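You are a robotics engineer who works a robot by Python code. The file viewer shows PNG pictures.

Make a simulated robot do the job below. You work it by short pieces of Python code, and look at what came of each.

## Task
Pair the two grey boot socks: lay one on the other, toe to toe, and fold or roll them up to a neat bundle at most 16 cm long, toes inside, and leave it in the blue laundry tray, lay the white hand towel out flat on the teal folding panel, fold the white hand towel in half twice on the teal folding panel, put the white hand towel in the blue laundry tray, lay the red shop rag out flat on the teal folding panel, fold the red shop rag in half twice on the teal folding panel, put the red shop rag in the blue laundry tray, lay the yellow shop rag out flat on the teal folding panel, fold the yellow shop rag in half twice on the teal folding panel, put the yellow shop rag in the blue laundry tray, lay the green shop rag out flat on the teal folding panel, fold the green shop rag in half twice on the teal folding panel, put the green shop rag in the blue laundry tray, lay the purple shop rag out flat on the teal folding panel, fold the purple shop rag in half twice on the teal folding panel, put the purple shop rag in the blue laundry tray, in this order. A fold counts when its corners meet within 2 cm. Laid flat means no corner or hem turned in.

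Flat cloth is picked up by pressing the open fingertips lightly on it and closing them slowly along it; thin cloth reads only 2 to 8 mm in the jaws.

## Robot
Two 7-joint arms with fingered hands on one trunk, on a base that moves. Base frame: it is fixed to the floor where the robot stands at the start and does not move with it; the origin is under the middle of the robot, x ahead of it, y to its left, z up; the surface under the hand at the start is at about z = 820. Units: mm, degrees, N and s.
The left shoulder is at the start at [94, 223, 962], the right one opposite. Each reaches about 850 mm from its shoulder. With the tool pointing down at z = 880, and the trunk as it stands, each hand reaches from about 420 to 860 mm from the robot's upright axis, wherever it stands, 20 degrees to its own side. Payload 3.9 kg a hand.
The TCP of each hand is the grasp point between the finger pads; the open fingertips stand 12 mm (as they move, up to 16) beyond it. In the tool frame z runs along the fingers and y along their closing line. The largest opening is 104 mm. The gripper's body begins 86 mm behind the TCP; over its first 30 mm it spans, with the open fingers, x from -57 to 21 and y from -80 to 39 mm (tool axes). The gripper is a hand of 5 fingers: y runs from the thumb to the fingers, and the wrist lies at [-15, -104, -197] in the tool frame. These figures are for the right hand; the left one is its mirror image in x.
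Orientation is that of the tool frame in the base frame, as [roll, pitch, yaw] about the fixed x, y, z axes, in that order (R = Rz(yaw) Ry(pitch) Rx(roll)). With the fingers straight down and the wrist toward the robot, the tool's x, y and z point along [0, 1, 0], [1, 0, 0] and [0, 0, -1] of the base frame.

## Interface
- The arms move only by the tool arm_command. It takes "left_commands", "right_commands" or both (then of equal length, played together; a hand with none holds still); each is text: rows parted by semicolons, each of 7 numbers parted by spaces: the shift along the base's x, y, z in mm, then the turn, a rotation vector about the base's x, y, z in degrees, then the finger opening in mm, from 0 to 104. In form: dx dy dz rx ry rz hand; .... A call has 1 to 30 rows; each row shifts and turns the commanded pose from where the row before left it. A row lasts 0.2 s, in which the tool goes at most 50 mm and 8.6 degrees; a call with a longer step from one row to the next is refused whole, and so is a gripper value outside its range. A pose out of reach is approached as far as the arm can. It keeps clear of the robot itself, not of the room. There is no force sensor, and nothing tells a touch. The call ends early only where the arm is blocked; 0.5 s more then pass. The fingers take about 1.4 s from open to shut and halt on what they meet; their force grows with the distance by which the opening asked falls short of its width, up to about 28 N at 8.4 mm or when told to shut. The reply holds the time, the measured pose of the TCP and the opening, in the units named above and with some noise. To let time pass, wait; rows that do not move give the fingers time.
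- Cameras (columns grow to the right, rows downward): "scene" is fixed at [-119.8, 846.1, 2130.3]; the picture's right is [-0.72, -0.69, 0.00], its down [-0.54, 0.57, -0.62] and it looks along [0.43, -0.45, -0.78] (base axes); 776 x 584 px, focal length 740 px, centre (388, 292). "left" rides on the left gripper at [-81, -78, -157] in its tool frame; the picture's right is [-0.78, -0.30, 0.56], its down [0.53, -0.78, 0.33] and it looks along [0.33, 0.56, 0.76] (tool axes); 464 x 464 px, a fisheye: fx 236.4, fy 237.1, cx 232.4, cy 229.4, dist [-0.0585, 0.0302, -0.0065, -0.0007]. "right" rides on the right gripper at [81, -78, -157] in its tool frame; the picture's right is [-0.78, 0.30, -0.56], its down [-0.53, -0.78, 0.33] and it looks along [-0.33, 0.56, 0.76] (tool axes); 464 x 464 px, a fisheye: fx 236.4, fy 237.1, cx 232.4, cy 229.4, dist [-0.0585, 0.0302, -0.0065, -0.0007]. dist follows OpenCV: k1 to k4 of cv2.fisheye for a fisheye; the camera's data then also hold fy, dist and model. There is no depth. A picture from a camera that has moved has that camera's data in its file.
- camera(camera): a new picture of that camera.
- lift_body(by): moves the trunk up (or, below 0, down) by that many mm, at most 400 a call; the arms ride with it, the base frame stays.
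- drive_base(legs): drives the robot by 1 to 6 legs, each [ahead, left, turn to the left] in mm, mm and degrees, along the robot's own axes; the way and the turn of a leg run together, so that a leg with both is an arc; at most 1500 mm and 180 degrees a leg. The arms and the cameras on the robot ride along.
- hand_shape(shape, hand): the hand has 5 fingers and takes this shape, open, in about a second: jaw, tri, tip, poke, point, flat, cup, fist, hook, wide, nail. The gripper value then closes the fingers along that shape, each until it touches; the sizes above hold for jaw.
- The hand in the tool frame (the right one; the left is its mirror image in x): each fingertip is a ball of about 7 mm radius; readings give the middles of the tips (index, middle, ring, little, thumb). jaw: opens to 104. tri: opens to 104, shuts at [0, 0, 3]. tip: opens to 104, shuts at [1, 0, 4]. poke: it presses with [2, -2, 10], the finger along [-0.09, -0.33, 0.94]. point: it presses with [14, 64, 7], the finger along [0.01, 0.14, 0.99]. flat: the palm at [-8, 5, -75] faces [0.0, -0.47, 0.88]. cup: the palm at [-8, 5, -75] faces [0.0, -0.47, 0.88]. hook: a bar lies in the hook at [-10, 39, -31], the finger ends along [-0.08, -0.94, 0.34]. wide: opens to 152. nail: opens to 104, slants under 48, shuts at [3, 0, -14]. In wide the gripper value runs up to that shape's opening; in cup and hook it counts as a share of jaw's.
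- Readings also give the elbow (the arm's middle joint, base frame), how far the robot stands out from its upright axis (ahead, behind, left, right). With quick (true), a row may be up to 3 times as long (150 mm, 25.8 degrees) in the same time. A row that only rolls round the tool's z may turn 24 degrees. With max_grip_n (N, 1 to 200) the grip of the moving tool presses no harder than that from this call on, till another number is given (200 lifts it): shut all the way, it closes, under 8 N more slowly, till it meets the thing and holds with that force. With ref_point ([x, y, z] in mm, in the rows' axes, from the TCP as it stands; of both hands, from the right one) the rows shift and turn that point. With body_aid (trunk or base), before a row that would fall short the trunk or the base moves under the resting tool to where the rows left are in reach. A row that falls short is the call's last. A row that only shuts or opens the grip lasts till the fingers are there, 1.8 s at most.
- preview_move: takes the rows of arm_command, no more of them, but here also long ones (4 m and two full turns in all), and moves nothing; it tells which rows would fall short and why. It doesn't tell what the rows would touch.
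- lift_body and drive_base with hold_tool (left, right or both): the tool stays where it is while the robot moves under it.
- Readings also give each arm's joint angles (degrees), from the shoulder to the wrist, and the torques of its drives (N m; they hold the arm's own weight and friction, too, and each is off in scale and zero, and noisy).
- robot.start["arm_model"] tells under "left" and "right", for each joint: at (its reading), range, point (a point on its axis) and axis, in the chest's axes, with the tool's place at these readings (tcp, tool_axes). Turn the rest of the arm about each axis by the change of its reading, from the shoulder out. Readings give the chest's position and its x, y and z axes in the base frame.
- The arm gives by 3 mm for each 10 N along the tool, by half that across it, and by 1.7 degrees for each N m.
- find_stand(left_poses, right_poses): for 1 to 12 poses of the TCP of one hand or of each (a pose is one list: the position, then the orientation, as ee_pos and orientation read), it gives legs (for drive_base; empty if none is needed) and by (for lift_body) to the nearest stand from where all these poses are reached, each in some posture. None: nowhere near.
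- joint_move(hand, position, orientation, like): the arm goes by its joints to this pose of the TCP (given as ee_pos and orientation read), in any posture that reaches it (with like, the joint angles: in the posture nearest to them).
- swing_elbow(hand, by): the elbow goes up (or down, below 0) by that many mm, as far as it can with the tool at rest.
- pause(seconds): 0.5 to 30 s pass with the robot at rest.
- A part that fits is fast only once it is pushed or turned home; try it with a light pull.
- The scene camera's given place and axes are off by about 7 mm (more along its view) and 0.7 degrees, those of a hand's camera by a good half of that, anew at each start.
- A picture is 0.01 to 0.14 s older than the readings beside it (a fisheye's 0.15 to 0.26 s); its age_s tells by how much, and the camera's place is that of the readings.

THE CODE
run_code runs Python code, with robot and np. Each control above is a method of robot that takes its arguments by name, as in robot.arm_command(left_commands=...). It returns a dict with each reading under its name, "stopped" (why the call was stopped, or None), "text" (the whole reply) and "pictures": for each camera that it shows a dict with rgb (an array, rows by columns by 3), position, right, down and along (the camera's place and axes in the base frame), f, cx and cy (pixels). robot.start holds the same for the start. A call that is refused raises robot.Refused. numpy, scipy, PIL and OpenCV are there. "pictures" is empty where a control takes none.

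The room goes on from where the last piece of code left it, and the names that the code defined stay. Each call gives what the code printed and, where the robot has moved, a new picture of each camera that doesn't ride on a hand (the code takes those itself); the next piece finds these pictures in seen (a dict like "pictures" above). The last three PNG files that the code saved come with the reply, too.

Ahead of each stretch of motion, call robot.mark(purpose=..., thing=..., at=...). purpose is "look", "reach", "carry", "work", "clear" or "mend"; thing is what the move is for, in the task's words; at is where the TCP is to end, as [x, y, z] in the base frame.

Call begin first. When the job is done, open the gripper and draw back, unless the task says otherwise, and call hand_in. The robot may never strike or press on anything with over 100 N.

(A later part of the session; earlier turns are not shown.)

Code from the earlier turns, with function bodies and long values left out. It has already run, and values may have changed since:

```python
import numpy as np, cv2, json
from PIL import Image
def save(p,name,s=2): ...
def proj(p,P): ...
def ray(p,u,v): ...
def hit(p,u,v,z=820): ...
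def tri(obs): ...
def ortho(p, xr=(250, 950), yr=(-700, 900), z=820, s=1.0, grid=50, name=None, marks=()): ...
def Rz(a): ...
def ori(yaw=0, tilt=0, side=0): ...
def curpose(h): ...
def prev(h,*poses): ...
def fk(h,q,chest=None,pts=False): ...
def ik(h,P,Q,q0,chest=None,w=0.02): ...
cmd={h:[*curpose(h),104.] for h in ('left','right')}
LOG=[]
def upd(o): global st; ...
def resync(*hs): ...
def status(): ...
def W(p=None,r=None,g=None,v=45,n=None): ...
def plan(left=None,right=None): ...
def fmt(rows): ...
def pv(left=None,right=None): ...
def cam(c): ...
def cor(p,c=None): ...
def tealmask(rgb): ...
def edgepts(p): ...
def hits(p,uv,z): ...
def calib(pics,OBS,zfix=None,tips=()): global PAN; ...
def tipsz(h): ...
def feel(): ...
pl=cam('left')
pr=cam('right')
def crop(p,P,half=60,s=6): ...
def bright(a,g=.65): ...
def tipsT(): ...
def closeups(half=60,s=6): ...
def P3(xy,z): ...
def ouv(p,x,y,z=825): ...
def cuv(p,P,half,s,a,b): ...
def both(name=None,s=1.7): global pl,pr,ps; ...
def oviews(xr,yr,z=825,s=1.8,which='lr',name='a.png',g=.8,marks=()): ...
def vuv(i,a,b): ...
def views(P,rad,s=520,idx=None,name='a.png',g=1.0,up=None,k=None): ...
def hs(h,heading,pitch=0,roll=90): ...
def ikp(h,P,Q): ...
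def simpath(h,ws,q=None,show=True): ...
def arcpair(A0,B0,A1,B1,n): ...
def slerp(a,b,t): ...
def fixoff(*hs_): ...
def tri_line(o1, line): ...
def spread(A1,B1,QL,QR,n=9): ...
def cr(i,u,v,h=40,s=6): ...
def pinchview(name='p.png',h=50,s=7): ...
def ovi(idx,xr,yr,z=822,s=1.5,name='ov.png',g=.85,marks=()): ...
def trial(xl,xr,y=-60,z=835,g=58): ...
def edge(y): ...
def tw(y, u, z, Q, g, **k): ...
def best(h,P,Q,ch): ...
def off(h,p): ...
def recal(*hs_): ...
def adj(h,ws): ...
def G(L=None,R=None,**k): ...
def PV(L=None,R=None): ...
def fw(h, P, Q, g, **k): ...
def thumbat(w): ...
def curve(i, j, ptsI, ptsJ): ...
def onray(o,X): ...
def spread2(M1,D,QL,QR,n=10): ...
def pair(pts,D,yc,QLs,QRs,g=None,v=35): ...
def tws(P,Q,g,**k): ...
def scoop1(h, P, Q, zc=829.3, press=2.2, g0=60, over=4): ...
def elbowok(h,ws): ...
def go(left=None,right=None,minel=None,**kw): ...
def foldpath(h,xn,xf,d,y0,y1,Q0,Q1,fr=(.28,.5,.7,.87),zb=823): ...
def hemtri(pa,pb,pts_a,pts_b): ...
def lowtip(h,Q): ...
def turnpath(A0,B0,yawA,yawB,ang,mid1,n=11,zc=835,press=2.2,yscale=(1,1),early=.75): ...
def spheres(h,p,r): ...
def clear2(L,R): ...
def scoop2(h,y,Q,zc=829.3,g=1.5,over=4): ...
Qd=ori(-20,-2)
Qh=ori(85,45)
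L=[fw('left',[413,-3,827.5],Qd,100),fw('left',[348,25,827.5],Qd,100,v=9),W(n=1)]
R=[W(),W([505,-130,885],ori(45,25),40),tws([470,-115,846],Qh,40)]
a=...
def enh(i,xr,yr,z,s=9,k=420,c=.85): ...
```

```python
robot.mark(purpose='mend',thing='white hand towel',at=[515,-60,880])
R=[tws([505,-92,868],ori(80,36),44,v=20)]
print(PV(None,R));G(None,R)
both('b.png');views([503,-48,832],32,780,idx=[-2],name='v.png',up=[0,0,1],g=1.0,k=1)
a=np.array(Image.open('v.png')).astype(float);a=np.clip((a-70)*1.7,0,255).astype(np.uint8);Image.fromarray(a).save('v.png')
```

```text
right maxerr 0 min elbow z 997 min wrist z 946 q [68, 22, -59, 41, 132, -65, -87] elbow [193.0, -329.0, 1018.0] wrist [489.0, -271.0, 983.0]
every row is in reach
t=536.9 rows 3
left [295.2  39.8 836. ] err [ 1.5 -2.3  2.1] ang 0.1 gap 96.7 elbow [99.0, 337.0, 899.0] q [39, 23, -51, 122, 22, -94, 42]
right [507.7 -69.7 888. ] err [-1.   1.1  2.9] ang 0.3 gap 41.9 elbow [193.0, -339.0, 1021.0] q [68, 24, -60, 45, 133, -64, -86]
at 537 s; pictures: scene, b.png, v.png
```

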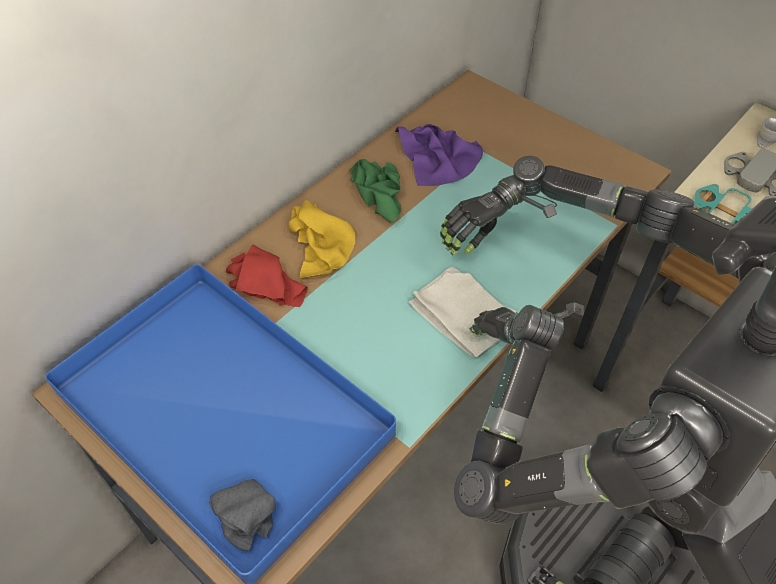

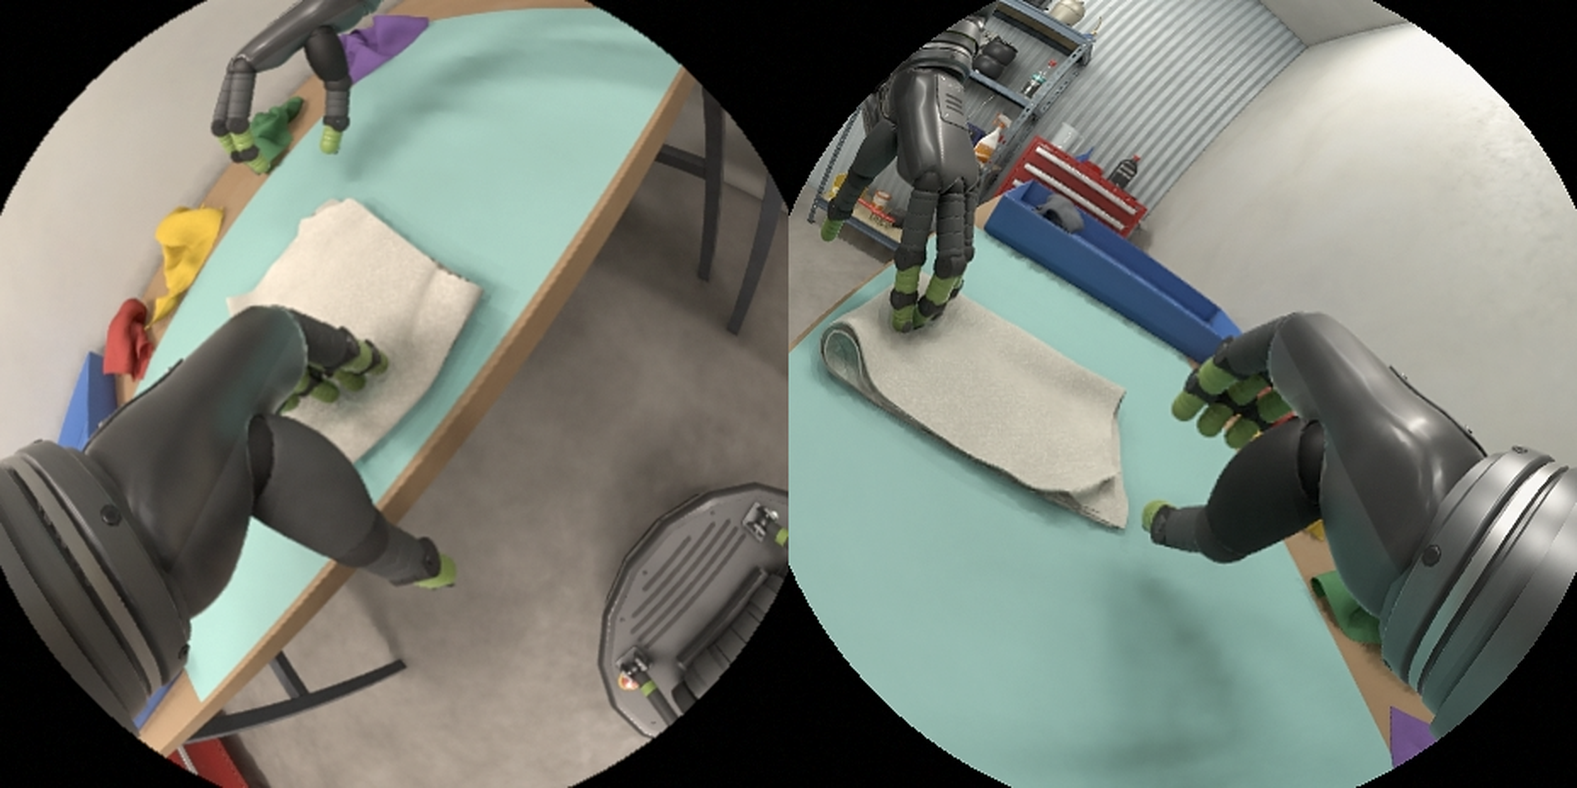

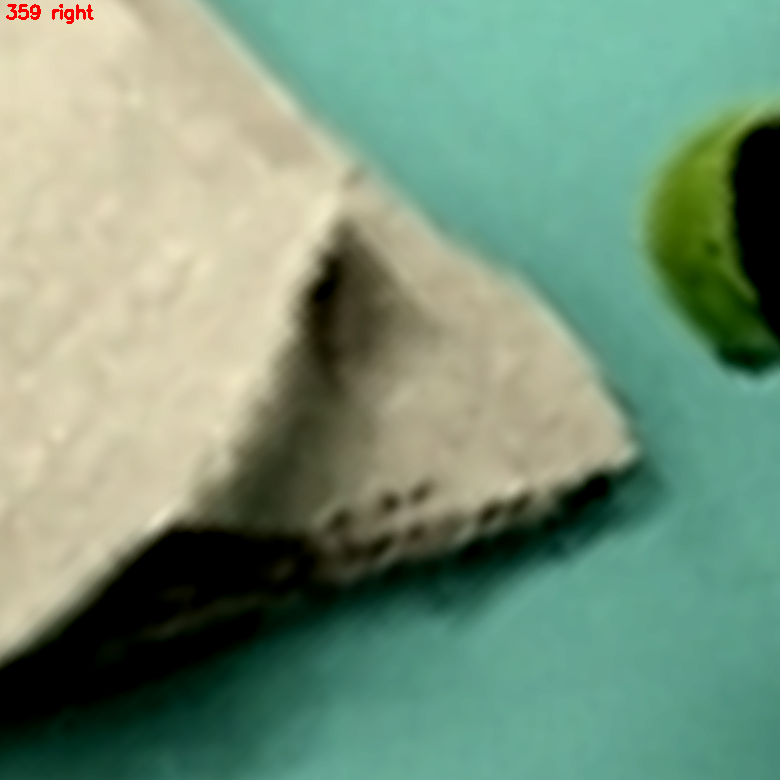

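```python
tp=hit(*vuv(359,440,480),z=828);tc=hit(*vuv(359,638,455),z=826);print(tp.round(1),tc.round(1),hit(*vuv(359,440,330),z=829).round(1),hit(*vuv(359,315,535),z=828).round(1))
recal('right')
Qh=ori(80,30)
a=tp[:2]+[-1.5,5]
R=[tws([a[0]+2,a[1]-3,850],Qh,44,v=25),tws([a[0],a[1],835],Qh,44,v=10),tws([a[0],a[1],829.8],Qh,44),W(n=1)]
G(None,R,quiet=True);print(tipsz('right')[4].round(1))
R=[tws([a[0]+11,a[1]-3,829.8],Qh,44,v=4),W(n=1)]
G(None,R,quiet=True);print(tipsz('right')[4].round(1))
robot.mark(purpose='clear',thing='white hand towel',at=[508,-70,888])
G(None,[tws([a[0]+11,a[1]-5,848],Qh,44,v=16),tws([510,-92,868],ori(80,36),44,v=25)])
both('b.png');views([508,-48,832],32,780,idx=[-2,-1],name='v.png',up=[0,0,1],g=1.0)
a=np.array(Image.open('v.png')).astype(float);a=np.clip((a-70)*1.7,0,255).astype(np.uint8);Image.fromarray(a).save('v.png')
```

```text
[502.8 -56.1 828. ] [519.9 -59.8 826. ] [513.5 -39.5 829. ] [490.6 -56.7 828. ]
[501.1 -52.2 833.3]
[511.2 -54.5 833.1]
t=541.2 rows 4
left [294.7  40.1 836. ] err [ 1.  -2.   2.1] ang 0.1 gap 96.7 elbow [100.0, 340.0, 901.0] q [39, 23, -51, 122, 22, -95, 42]
right [512.4 -73.1 889.2] err [-1.3 -2.3  4.3] ang 0.1 gap 43.7 elbow [197.0, -331.0, 1021.0] q [68, 23, -59, 43, 133, -65, -87]
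at 541 s; pictures: scene, b.png, v.png
```

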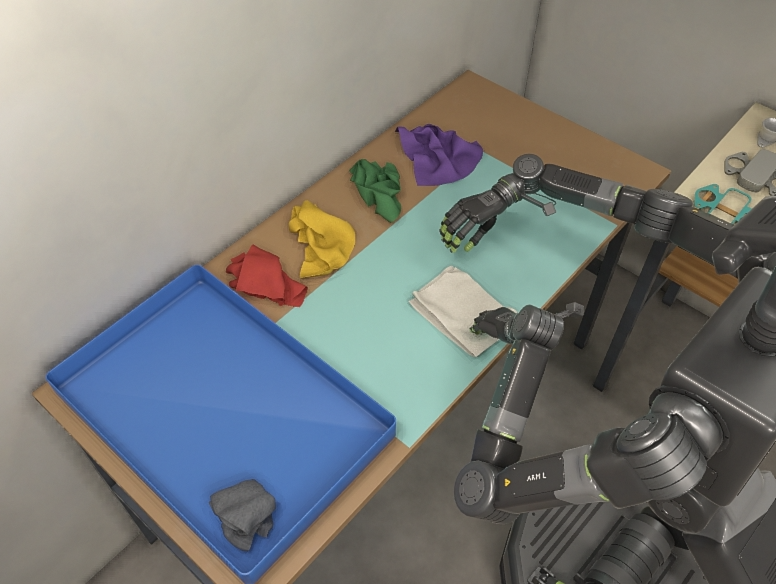

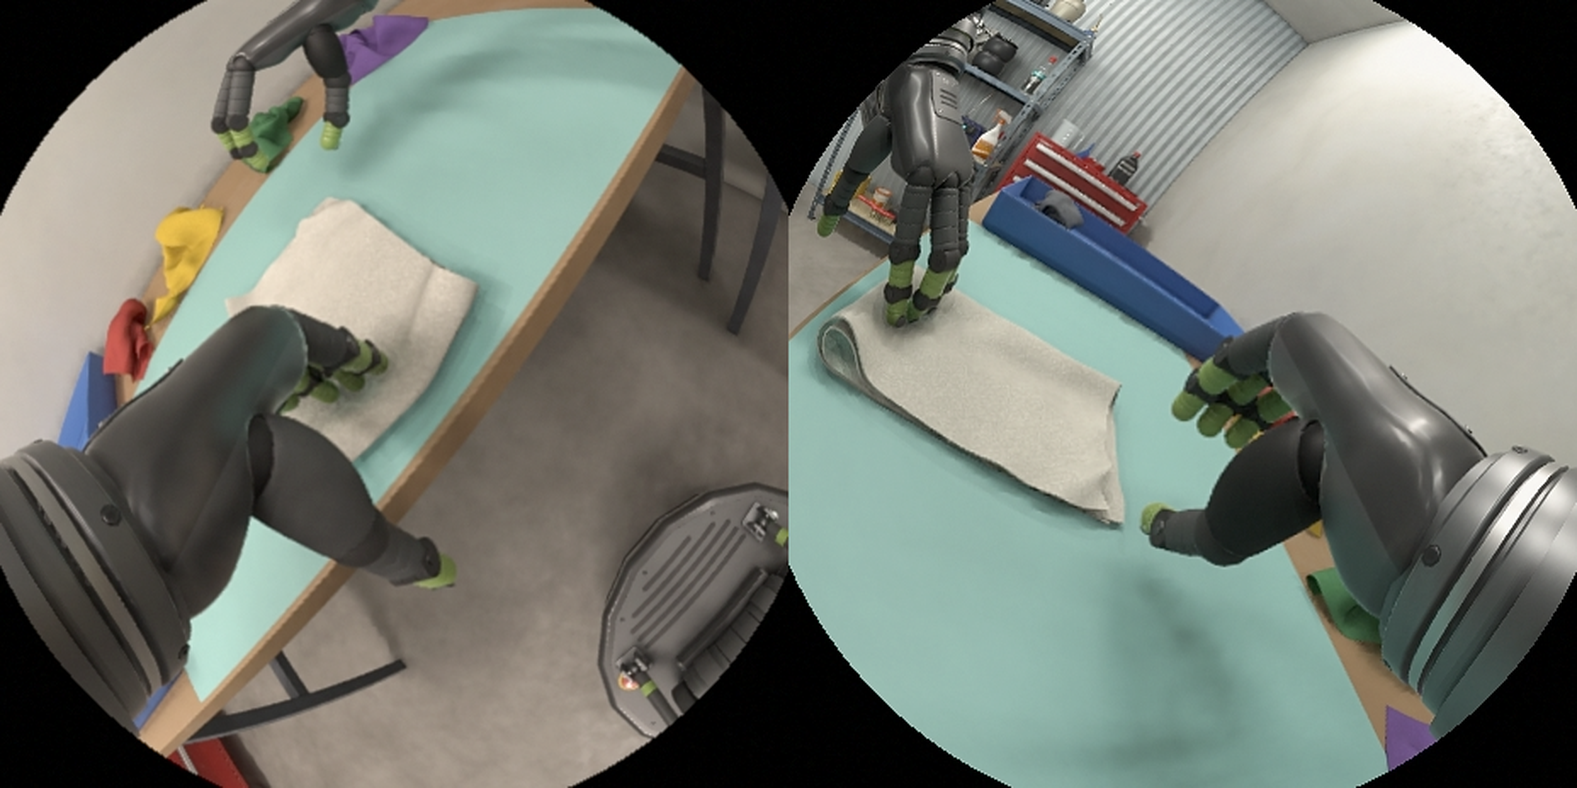

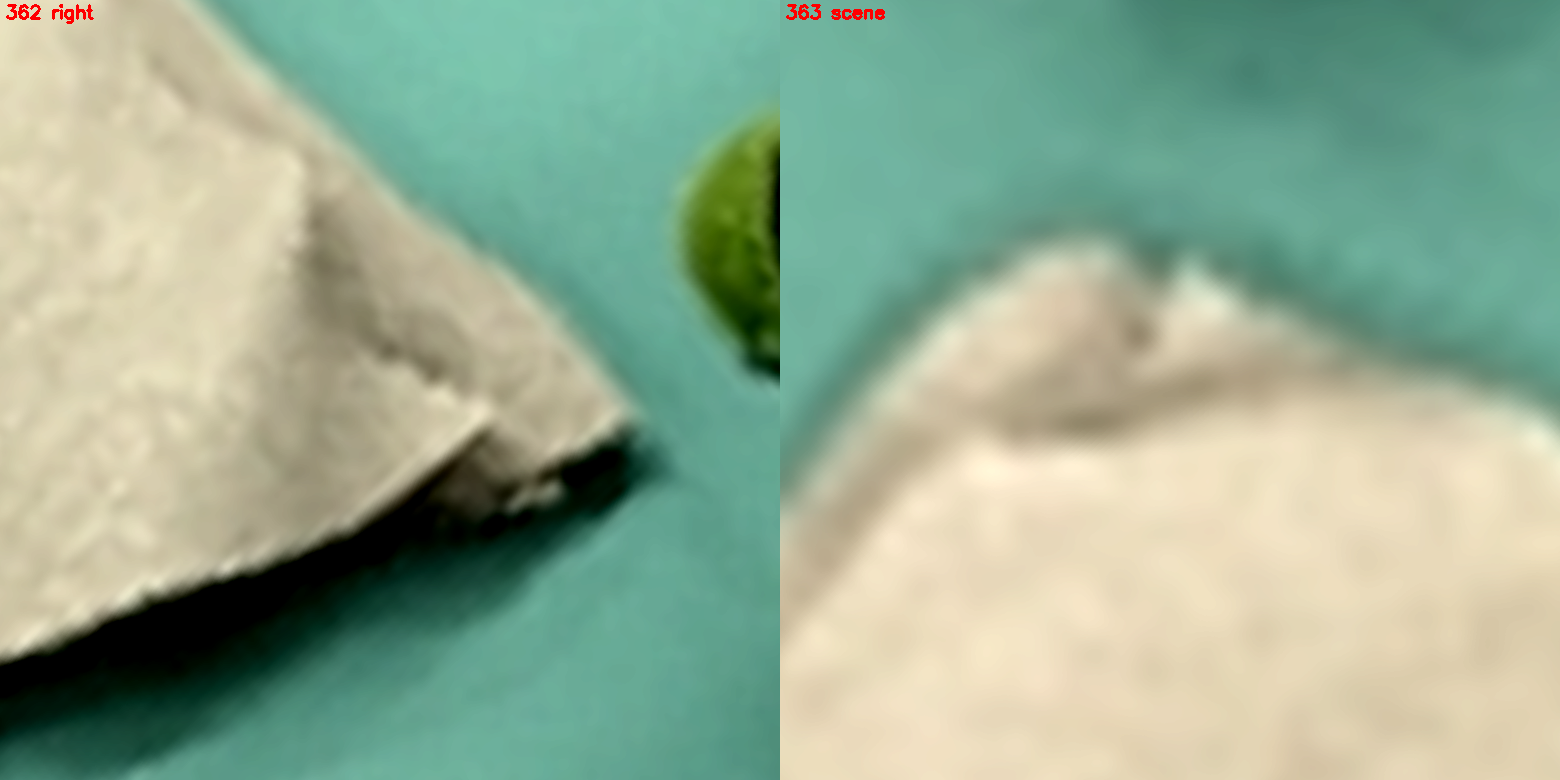

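```python
print('top',tri([vuv(362,495,408),vuv(363,1190,258)]))
print('third',tri([vuv(362,635,415),vuv(363,1105,240)]),hit(*vuv(362,635,415),z=827).round(1))
print('second',hit(*vuv(362,560,488),z=824).round(1))
oviews((280,580),(-130,150),z=826,s=3,which='s',name='ov.png')
```

```text
top (array([512.4, -58. , 835.2]), [0.8, 0.8])
third (array([523.6, -59.8, 830.1]), [0.8, 0.8]) [527.2 -56.1 827. ]
second [518.5 -57.9 824. ]
at 541 s; pictures: ov.png
```

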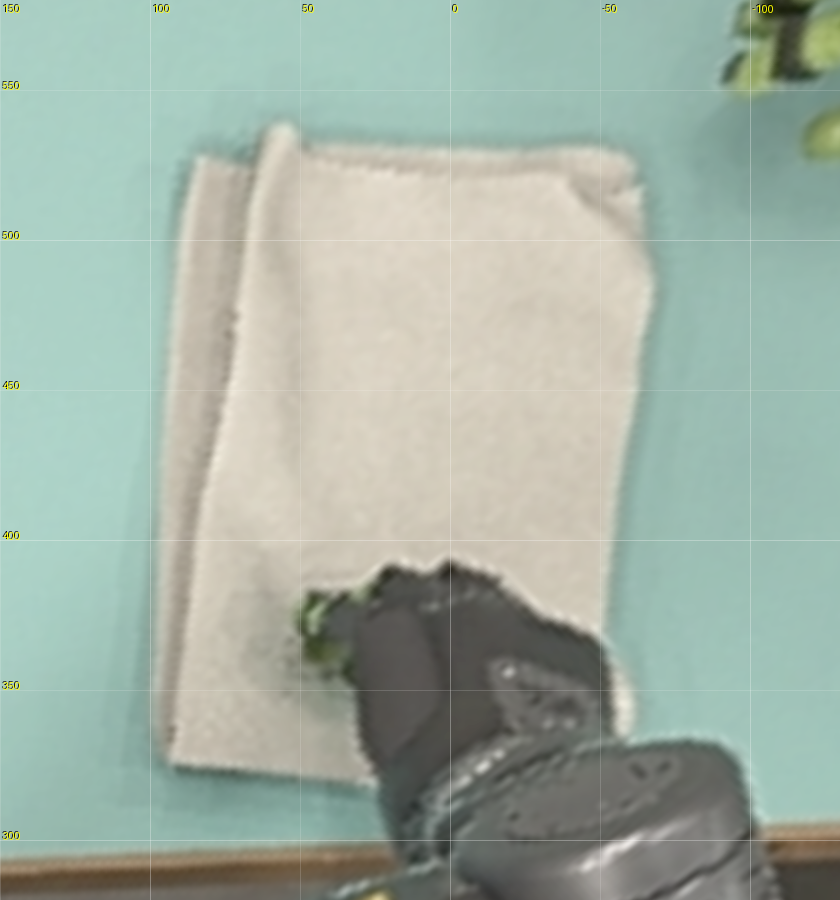

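```python
robot.mark(purpose='clear',thing='white hand towel',at=[310,25,860])
QL=ori(-8,50)
L=[fw('left',[348,25,872],ori(-16,10),96,v=22),fw('left',[338,23,880],QL,84)]
R=[W([480,-110,925],slerp(cmd['right'][1],hs('right',50,15),.3),46),W([400,-190,970],hs('right',50,15),48)]
print(clear2(L,R),PV(L,R))
G(L,R);recal();robot.pause(seconds=1.0)
both('b.png');oviews((280,580),(-130,150),z=826,s=3,which='s',name='ov.png')
```

```text
left maxerr 0 min elbow z 857 min wrist z 892 q [19, 27, -68, 121, -58, -67, 78] elbow [-4.0, 357.0, 857.0] wrist [90.0, 71.0, 892.0]
right maxerr 0 min elbow z 978 min wrist z 958 q [55, 67, -76, 126, 163, 47, -8] elbow [28.0, -518.0, 1057.0] wrist [195.0, -272.0, 1002.0]
(194, 0) every row is in reach
t=545.6 rows 15
left [305.5  25.5 846.2] err [1.8 0.2 0.6] ang 0.3 gap 85.2 elbow [-7.0, 354.0, 856.0] q [18, 27, -67, 122, -57, -66, 76]
right [ 401.8 -189.4  970.8] err [1.8 0.6 4.7] ang 0.6 gap 46.8 elbow [31.0, -518.0, 1066.0] q [58, 67, -79, 127, 164, 47, -7]
at 547 s; pictures: scene, b.png, ov.png
```

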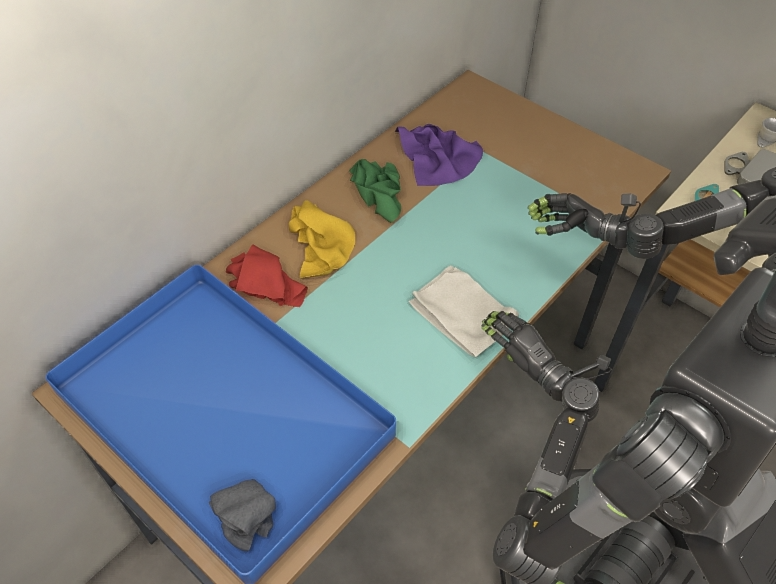

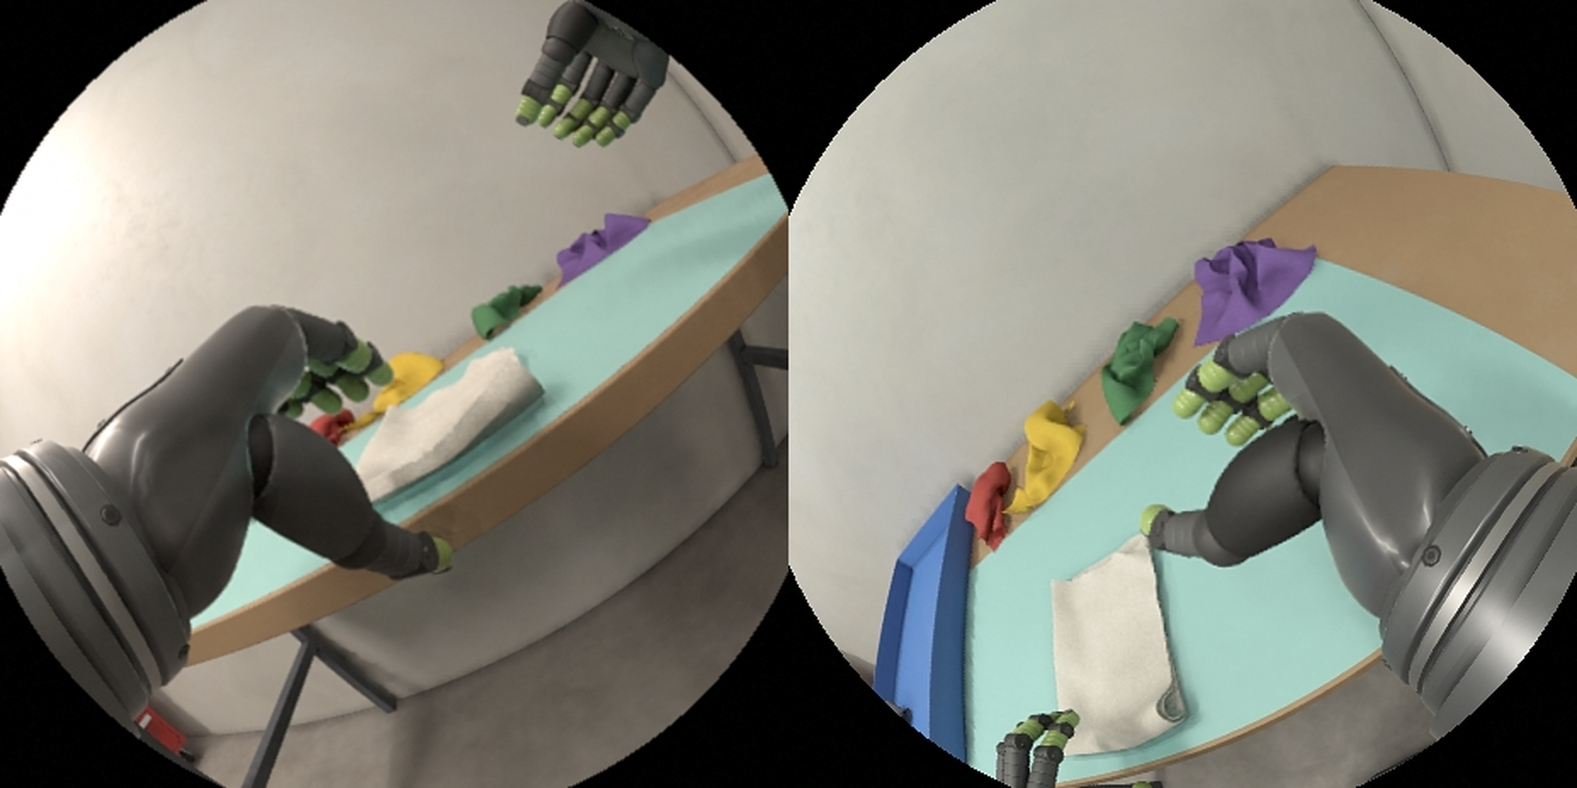

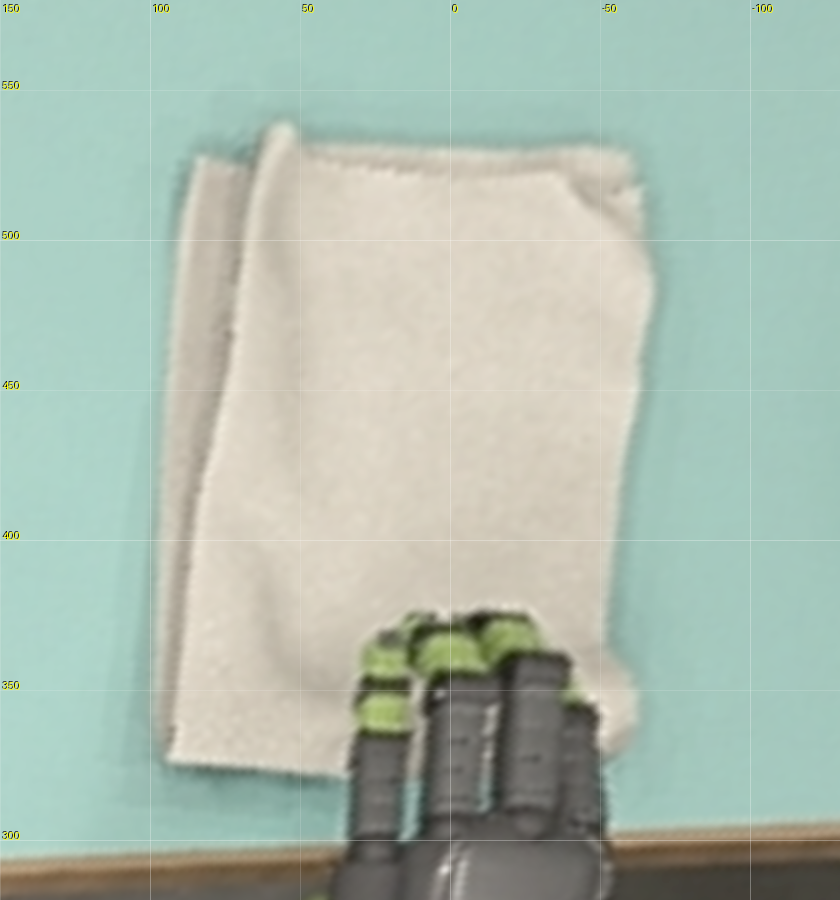

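```python
robot.mark(purpose='reach',thing='white hand towel',at=[290,22,833])
y=21
L=[fw('left',[349,y,848],QL,88,v=20),fw('left',[348,y,828.3],QL,86,v=11),W(n=1),fw('left',[edge(y)+4,y,828.3],QL,48,v=12)]
G(L,None,quiet=True);print(tipsz('left').round(1))
both();views([295,20,822],80,520,name='v2.png',up=[0,0,1])
```

```text
[[298.1  11.6 830.9]
 [300.4  28.5 830.3]
 [299.9  43.5 833. ]
 [294.4  61.4 841. ]
 [256.4  24.  781.2]]
at 550 s; pictures: scene, v2.png
```

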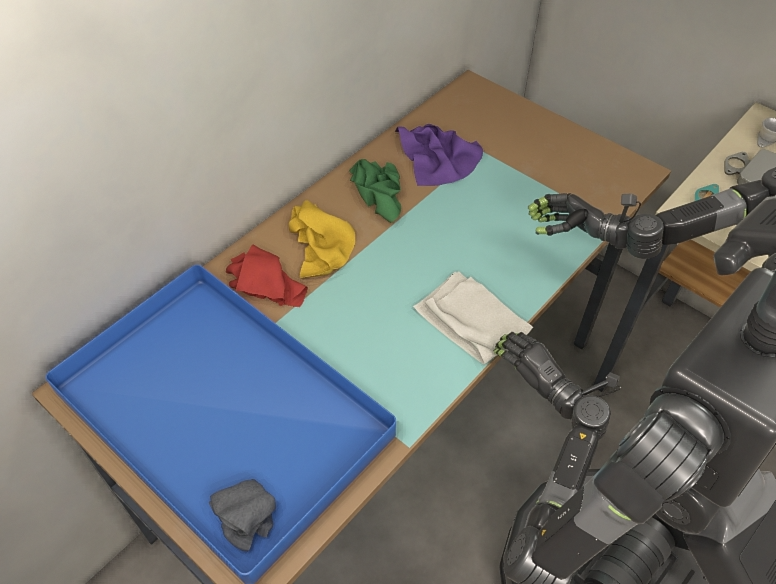

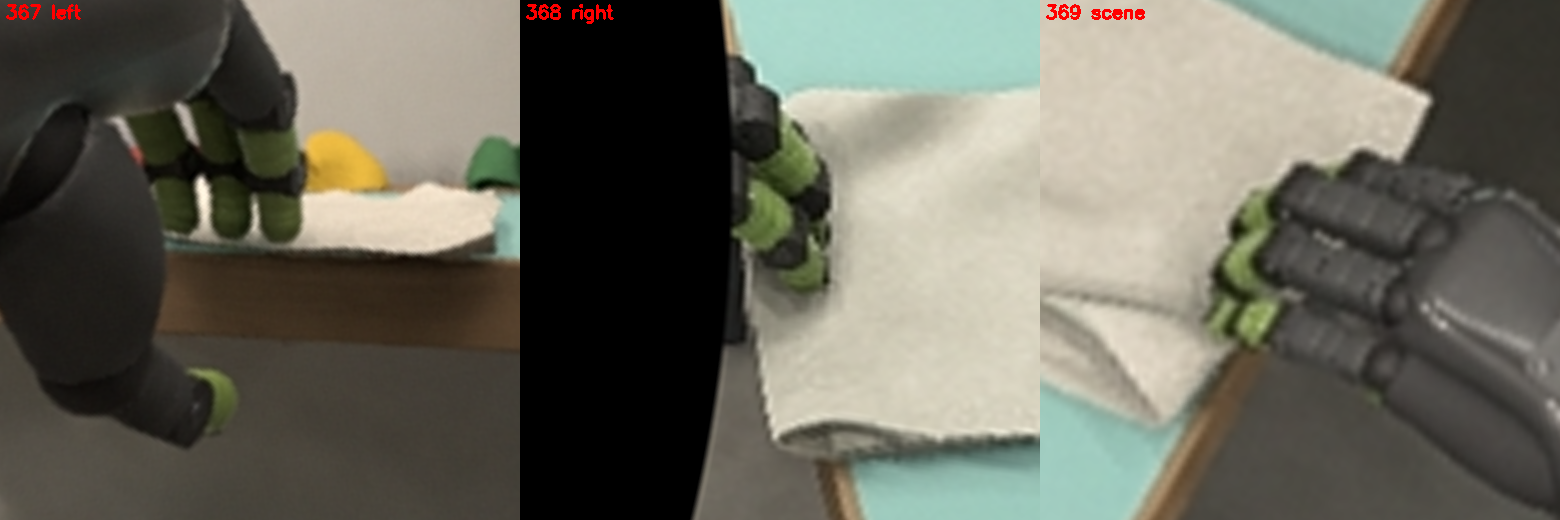

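```python
oviews((240,580),(-130,150),z=826,s=2.6,which='rs',name='ov.png');save(bright(np.hstack([pl['rgb'],pr['rgb']]),.85),'b.png',1.7)
```

```text
at 550 s; pictures: ov.png, b.png
```

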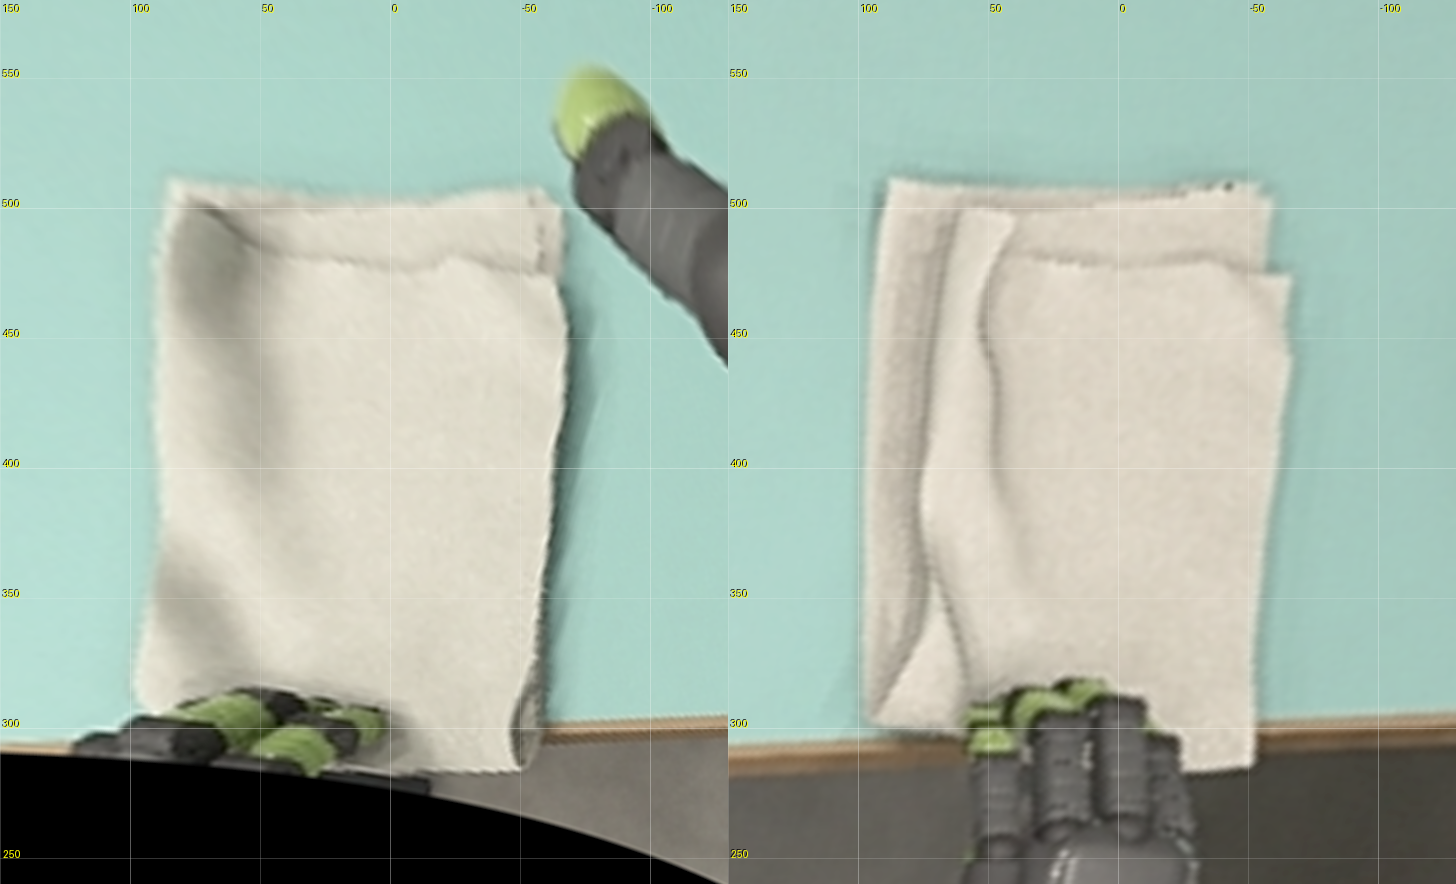

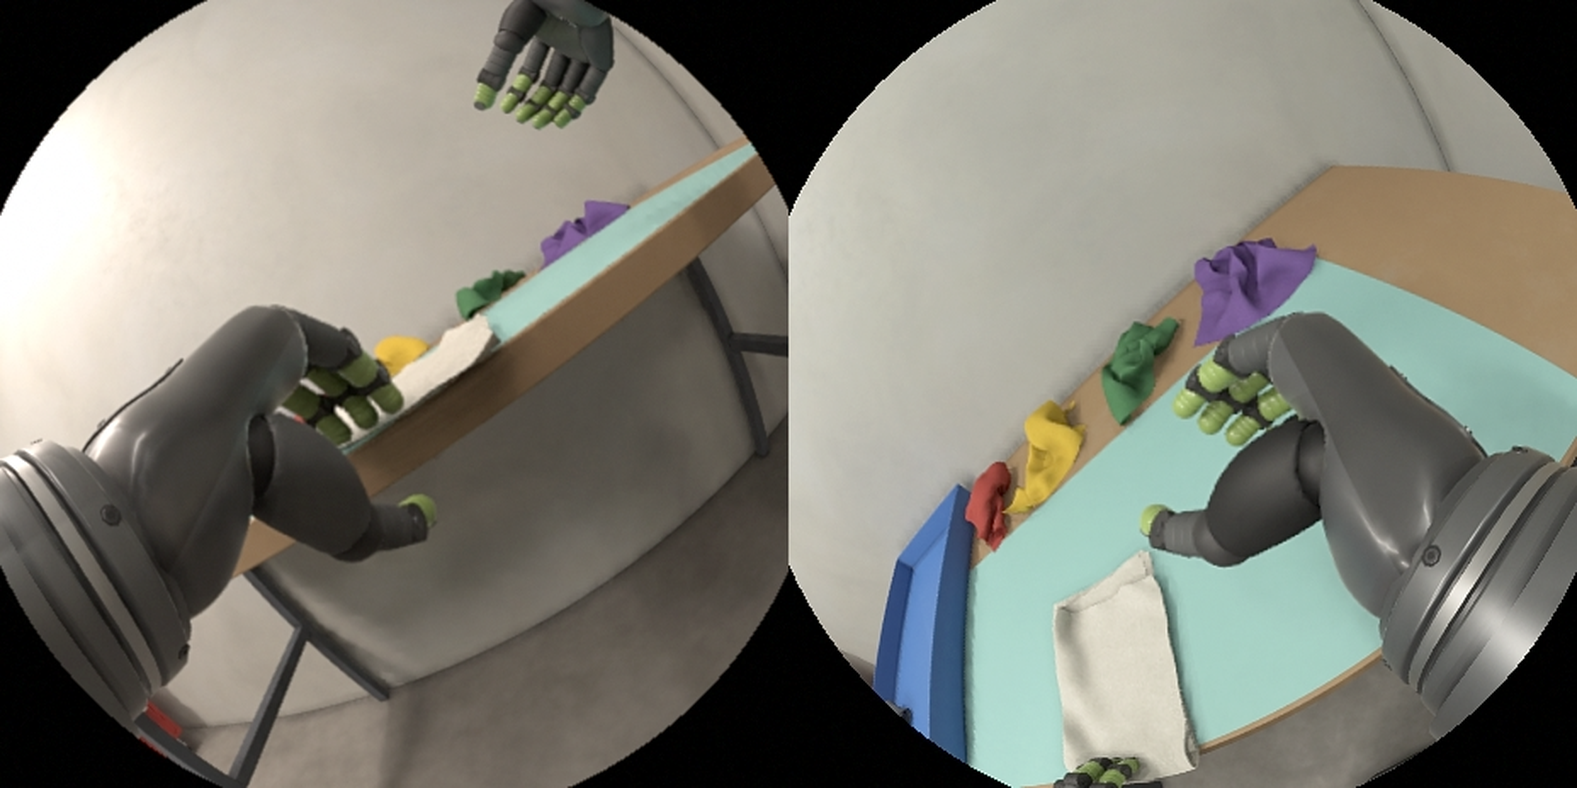

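```python
robot.mark(purpose='mend',thing='white hand towel',at=[305,23,815])
L=[fw('left',[300,y,834.2],QL,48,n=1),fw('left',[314,y,834.2],QL,48,v=5),W(n=1)]
G(L,None,quiet=True);print(tipsz('left').round(1))
both();oviews((240,580),(-130,150),z=826,s=2.6,which='rs',name='ov.png')
```

```text
[[312.7  10.8 835. ]
 [315.5  28.5 834.8]
 [315.6  43.3 838.6]
 [308.7  61.4 847.3]
 [273.2  22.7 787.5]]
at 551 s; pictures: scene, ov.png
```

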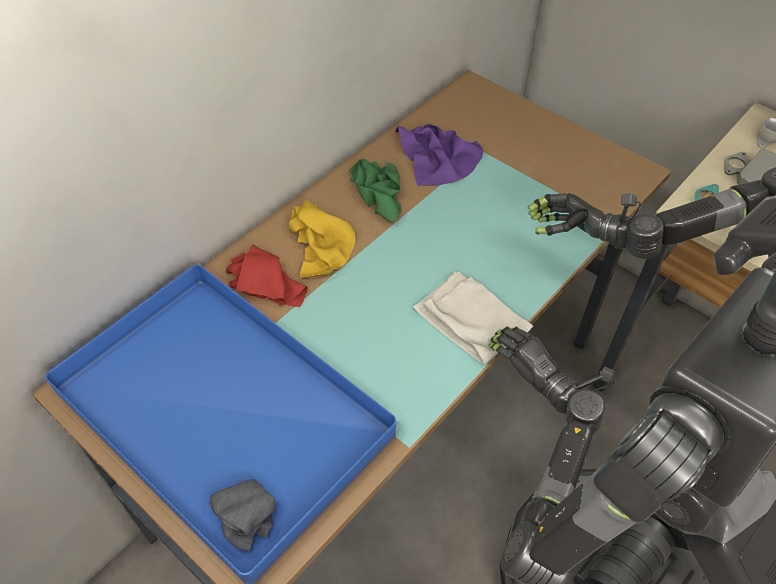

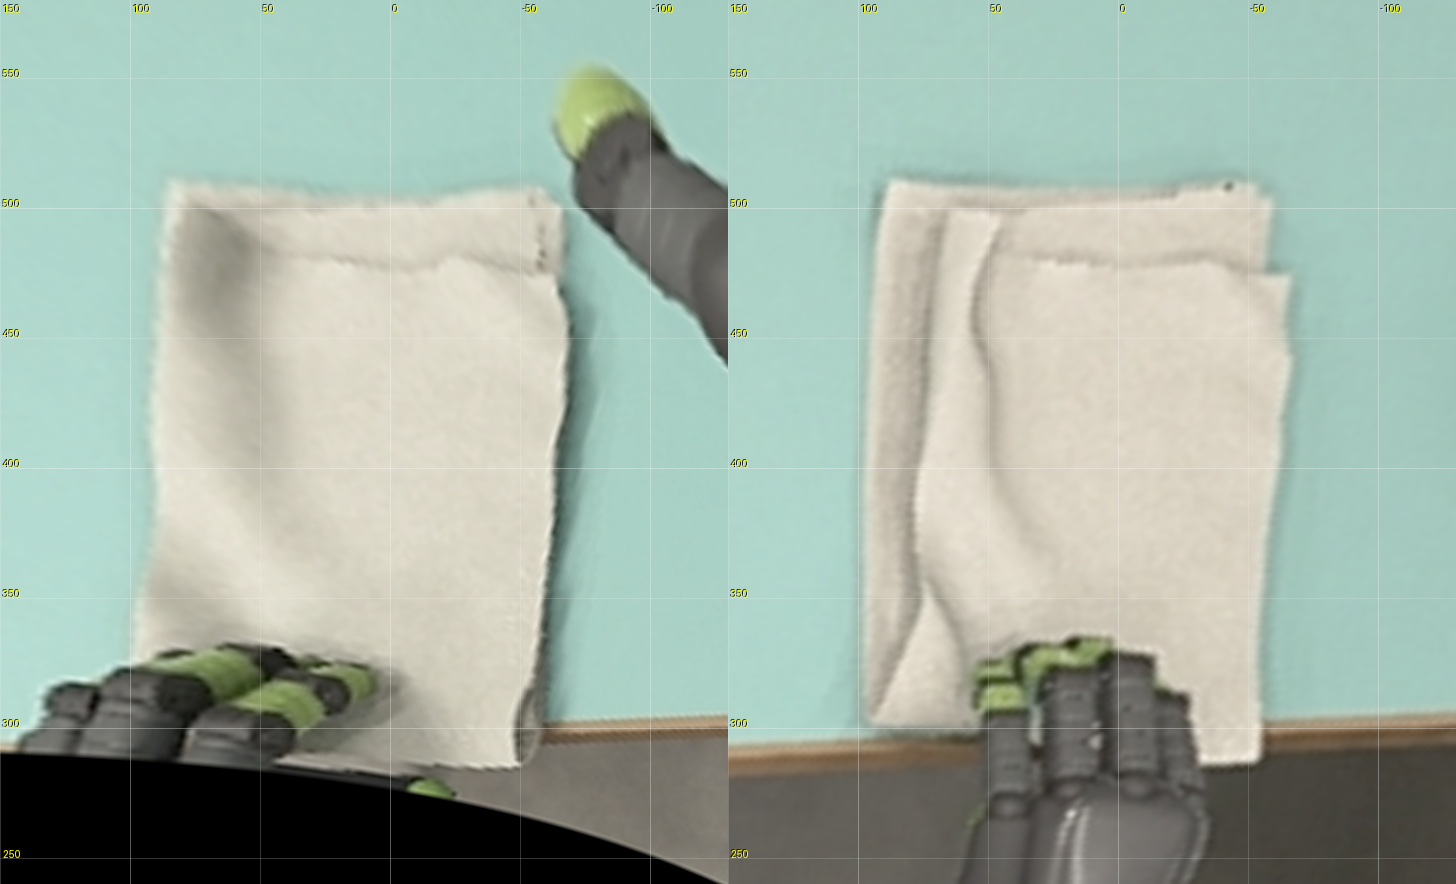

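```python
robot.mark(purpose='mend',thing='white hand towel',at=[452,-46,836])
Qz=ori(-42,0.4);T=np.array([439.5,-35.5,0])
L=[fw('left',[314,y,858],QL,48,v=24),W(),W()]
R=[W([430,-130,930],ori(25,25),36),W([448,-60,885],ori(-25,5),24),tws(T+[-6,3,856],Qz,20)]
print(clear2(L,R),PV(L,R))
```

```text
left maxerr 0 min elbow z 852 min wrist z 883 q [16, 27, -68, 121, -61, -66, 78] elbow [-18.0, 353.0, 852.0] wrist [77.0, 67.0, 883.0]
right maxerr 169 min elbow z 1078 min wrist z 981 q [116, -9, -146, 77, 94, -60, 124] elbow [212.0, -160.0, 1250.0] wrist [357.0, 16.0, 1052.0]
(116, 20) right hand would fall short: row 9, 10, 11, 12, 13, 14, 15, 16, 17, 18, 19, 20, 21 (row 9: joint 3, 5 at its end (1 is at the shoulder); short by 4.0 mm and 4.0 degrees; another posture of the arm reaches the last pose; with body_aid the robot looks for a place from which the rows are in reach)
at 551 s; pictures: scene
```

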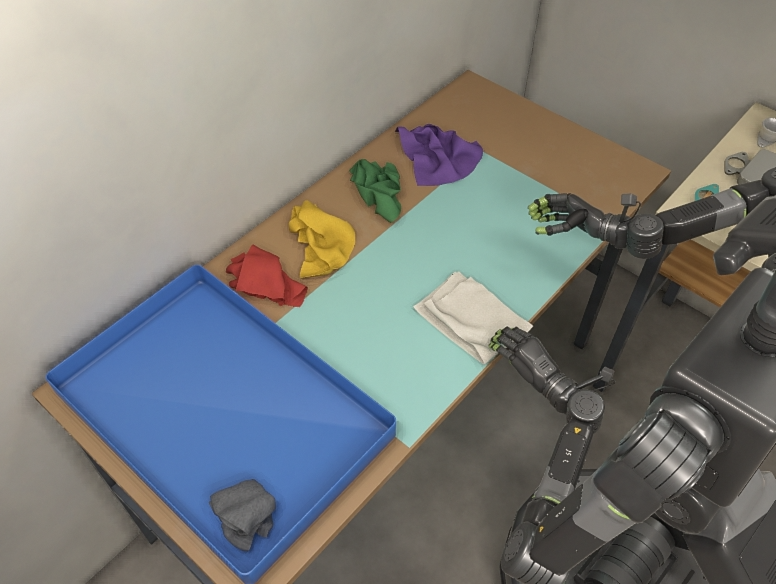

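```python
for mid in ([W([455,-140,945],ori(62,38),40)],[W([450,-150,950],ori(50,45),40)],[W([470,-120,935],ori(70,35),40)]):
    R=mid+[W([448,-60,890],ori(-20,5),24),tws(T+[-6,3,856],Qz,20)]
    print(clear2(L,R),PV(None,R))
```

```text
right maxerr 0 min elbow z 946 min wrist z 984 q [56, 0, -50, 77, 0, -110, 80] elbow [176.0, -206.0, 954.0] wrist [357.0, 16.0, 1052.0]
(116, 26) every row is in reach
right maxerr 0 min elbow z 896 min wrist z 984 q [49, -8, -37, 77, -16, -109, 69] elbow [151.0, -169.0, 929.0] wrist [357.0, 16.0, 1052.0]
(116, 24) every row is in reach
right maxerr 0 min elbow z 960 min wrist z 980 q [58, 1, -53, 77, 4, -110, 83] elbow [182.0, -214.0, 962.0] wrist [357.0, 16.0, 1052.0]
(116, 28) every row is in reach
at 551 s; pictures: scene
```

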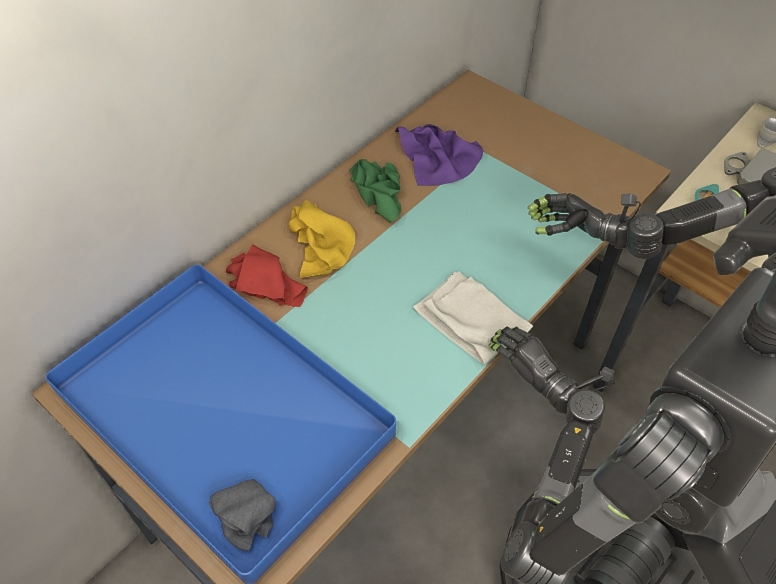

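```python
G([fw('left',[314,y,856],QL,48,v=24)],[W([455,-140,945],ori(62,38),40)],quiet=True)
both();i0=len(LOG)-2
G(None,[W([448,-60,890],ori(-20,5),24),tws(T+[-6,3,858],Qz,20)]);recal('right')
views([400,-50,830],125,900,idx=[i0],name='v2.png',up=[0,0,1],k=1)
both();views([470,-50,833],45,520,name='v.png',up=[.3,0,1],g=1.2)
```

```text
t=558.5 rows 14
left [290.3  21.5 834.1] err [-0.9 -0.2  0.2] ang 0.2 gap 47.8 elbow [-18.0, 352.0, 851.0] q [16, 27, -69, 121, -61, -66, 78]
right [444.6 -46.2 862.3] err [-1.5 -2.3  5.2] ang 0.3 gap 20.7 elbow [185.0, -215.0, 962.0] q [58, 2, -53, 79, 4, -112, 83]
at 559 s; pictures: scene, v2.png, v.png
```

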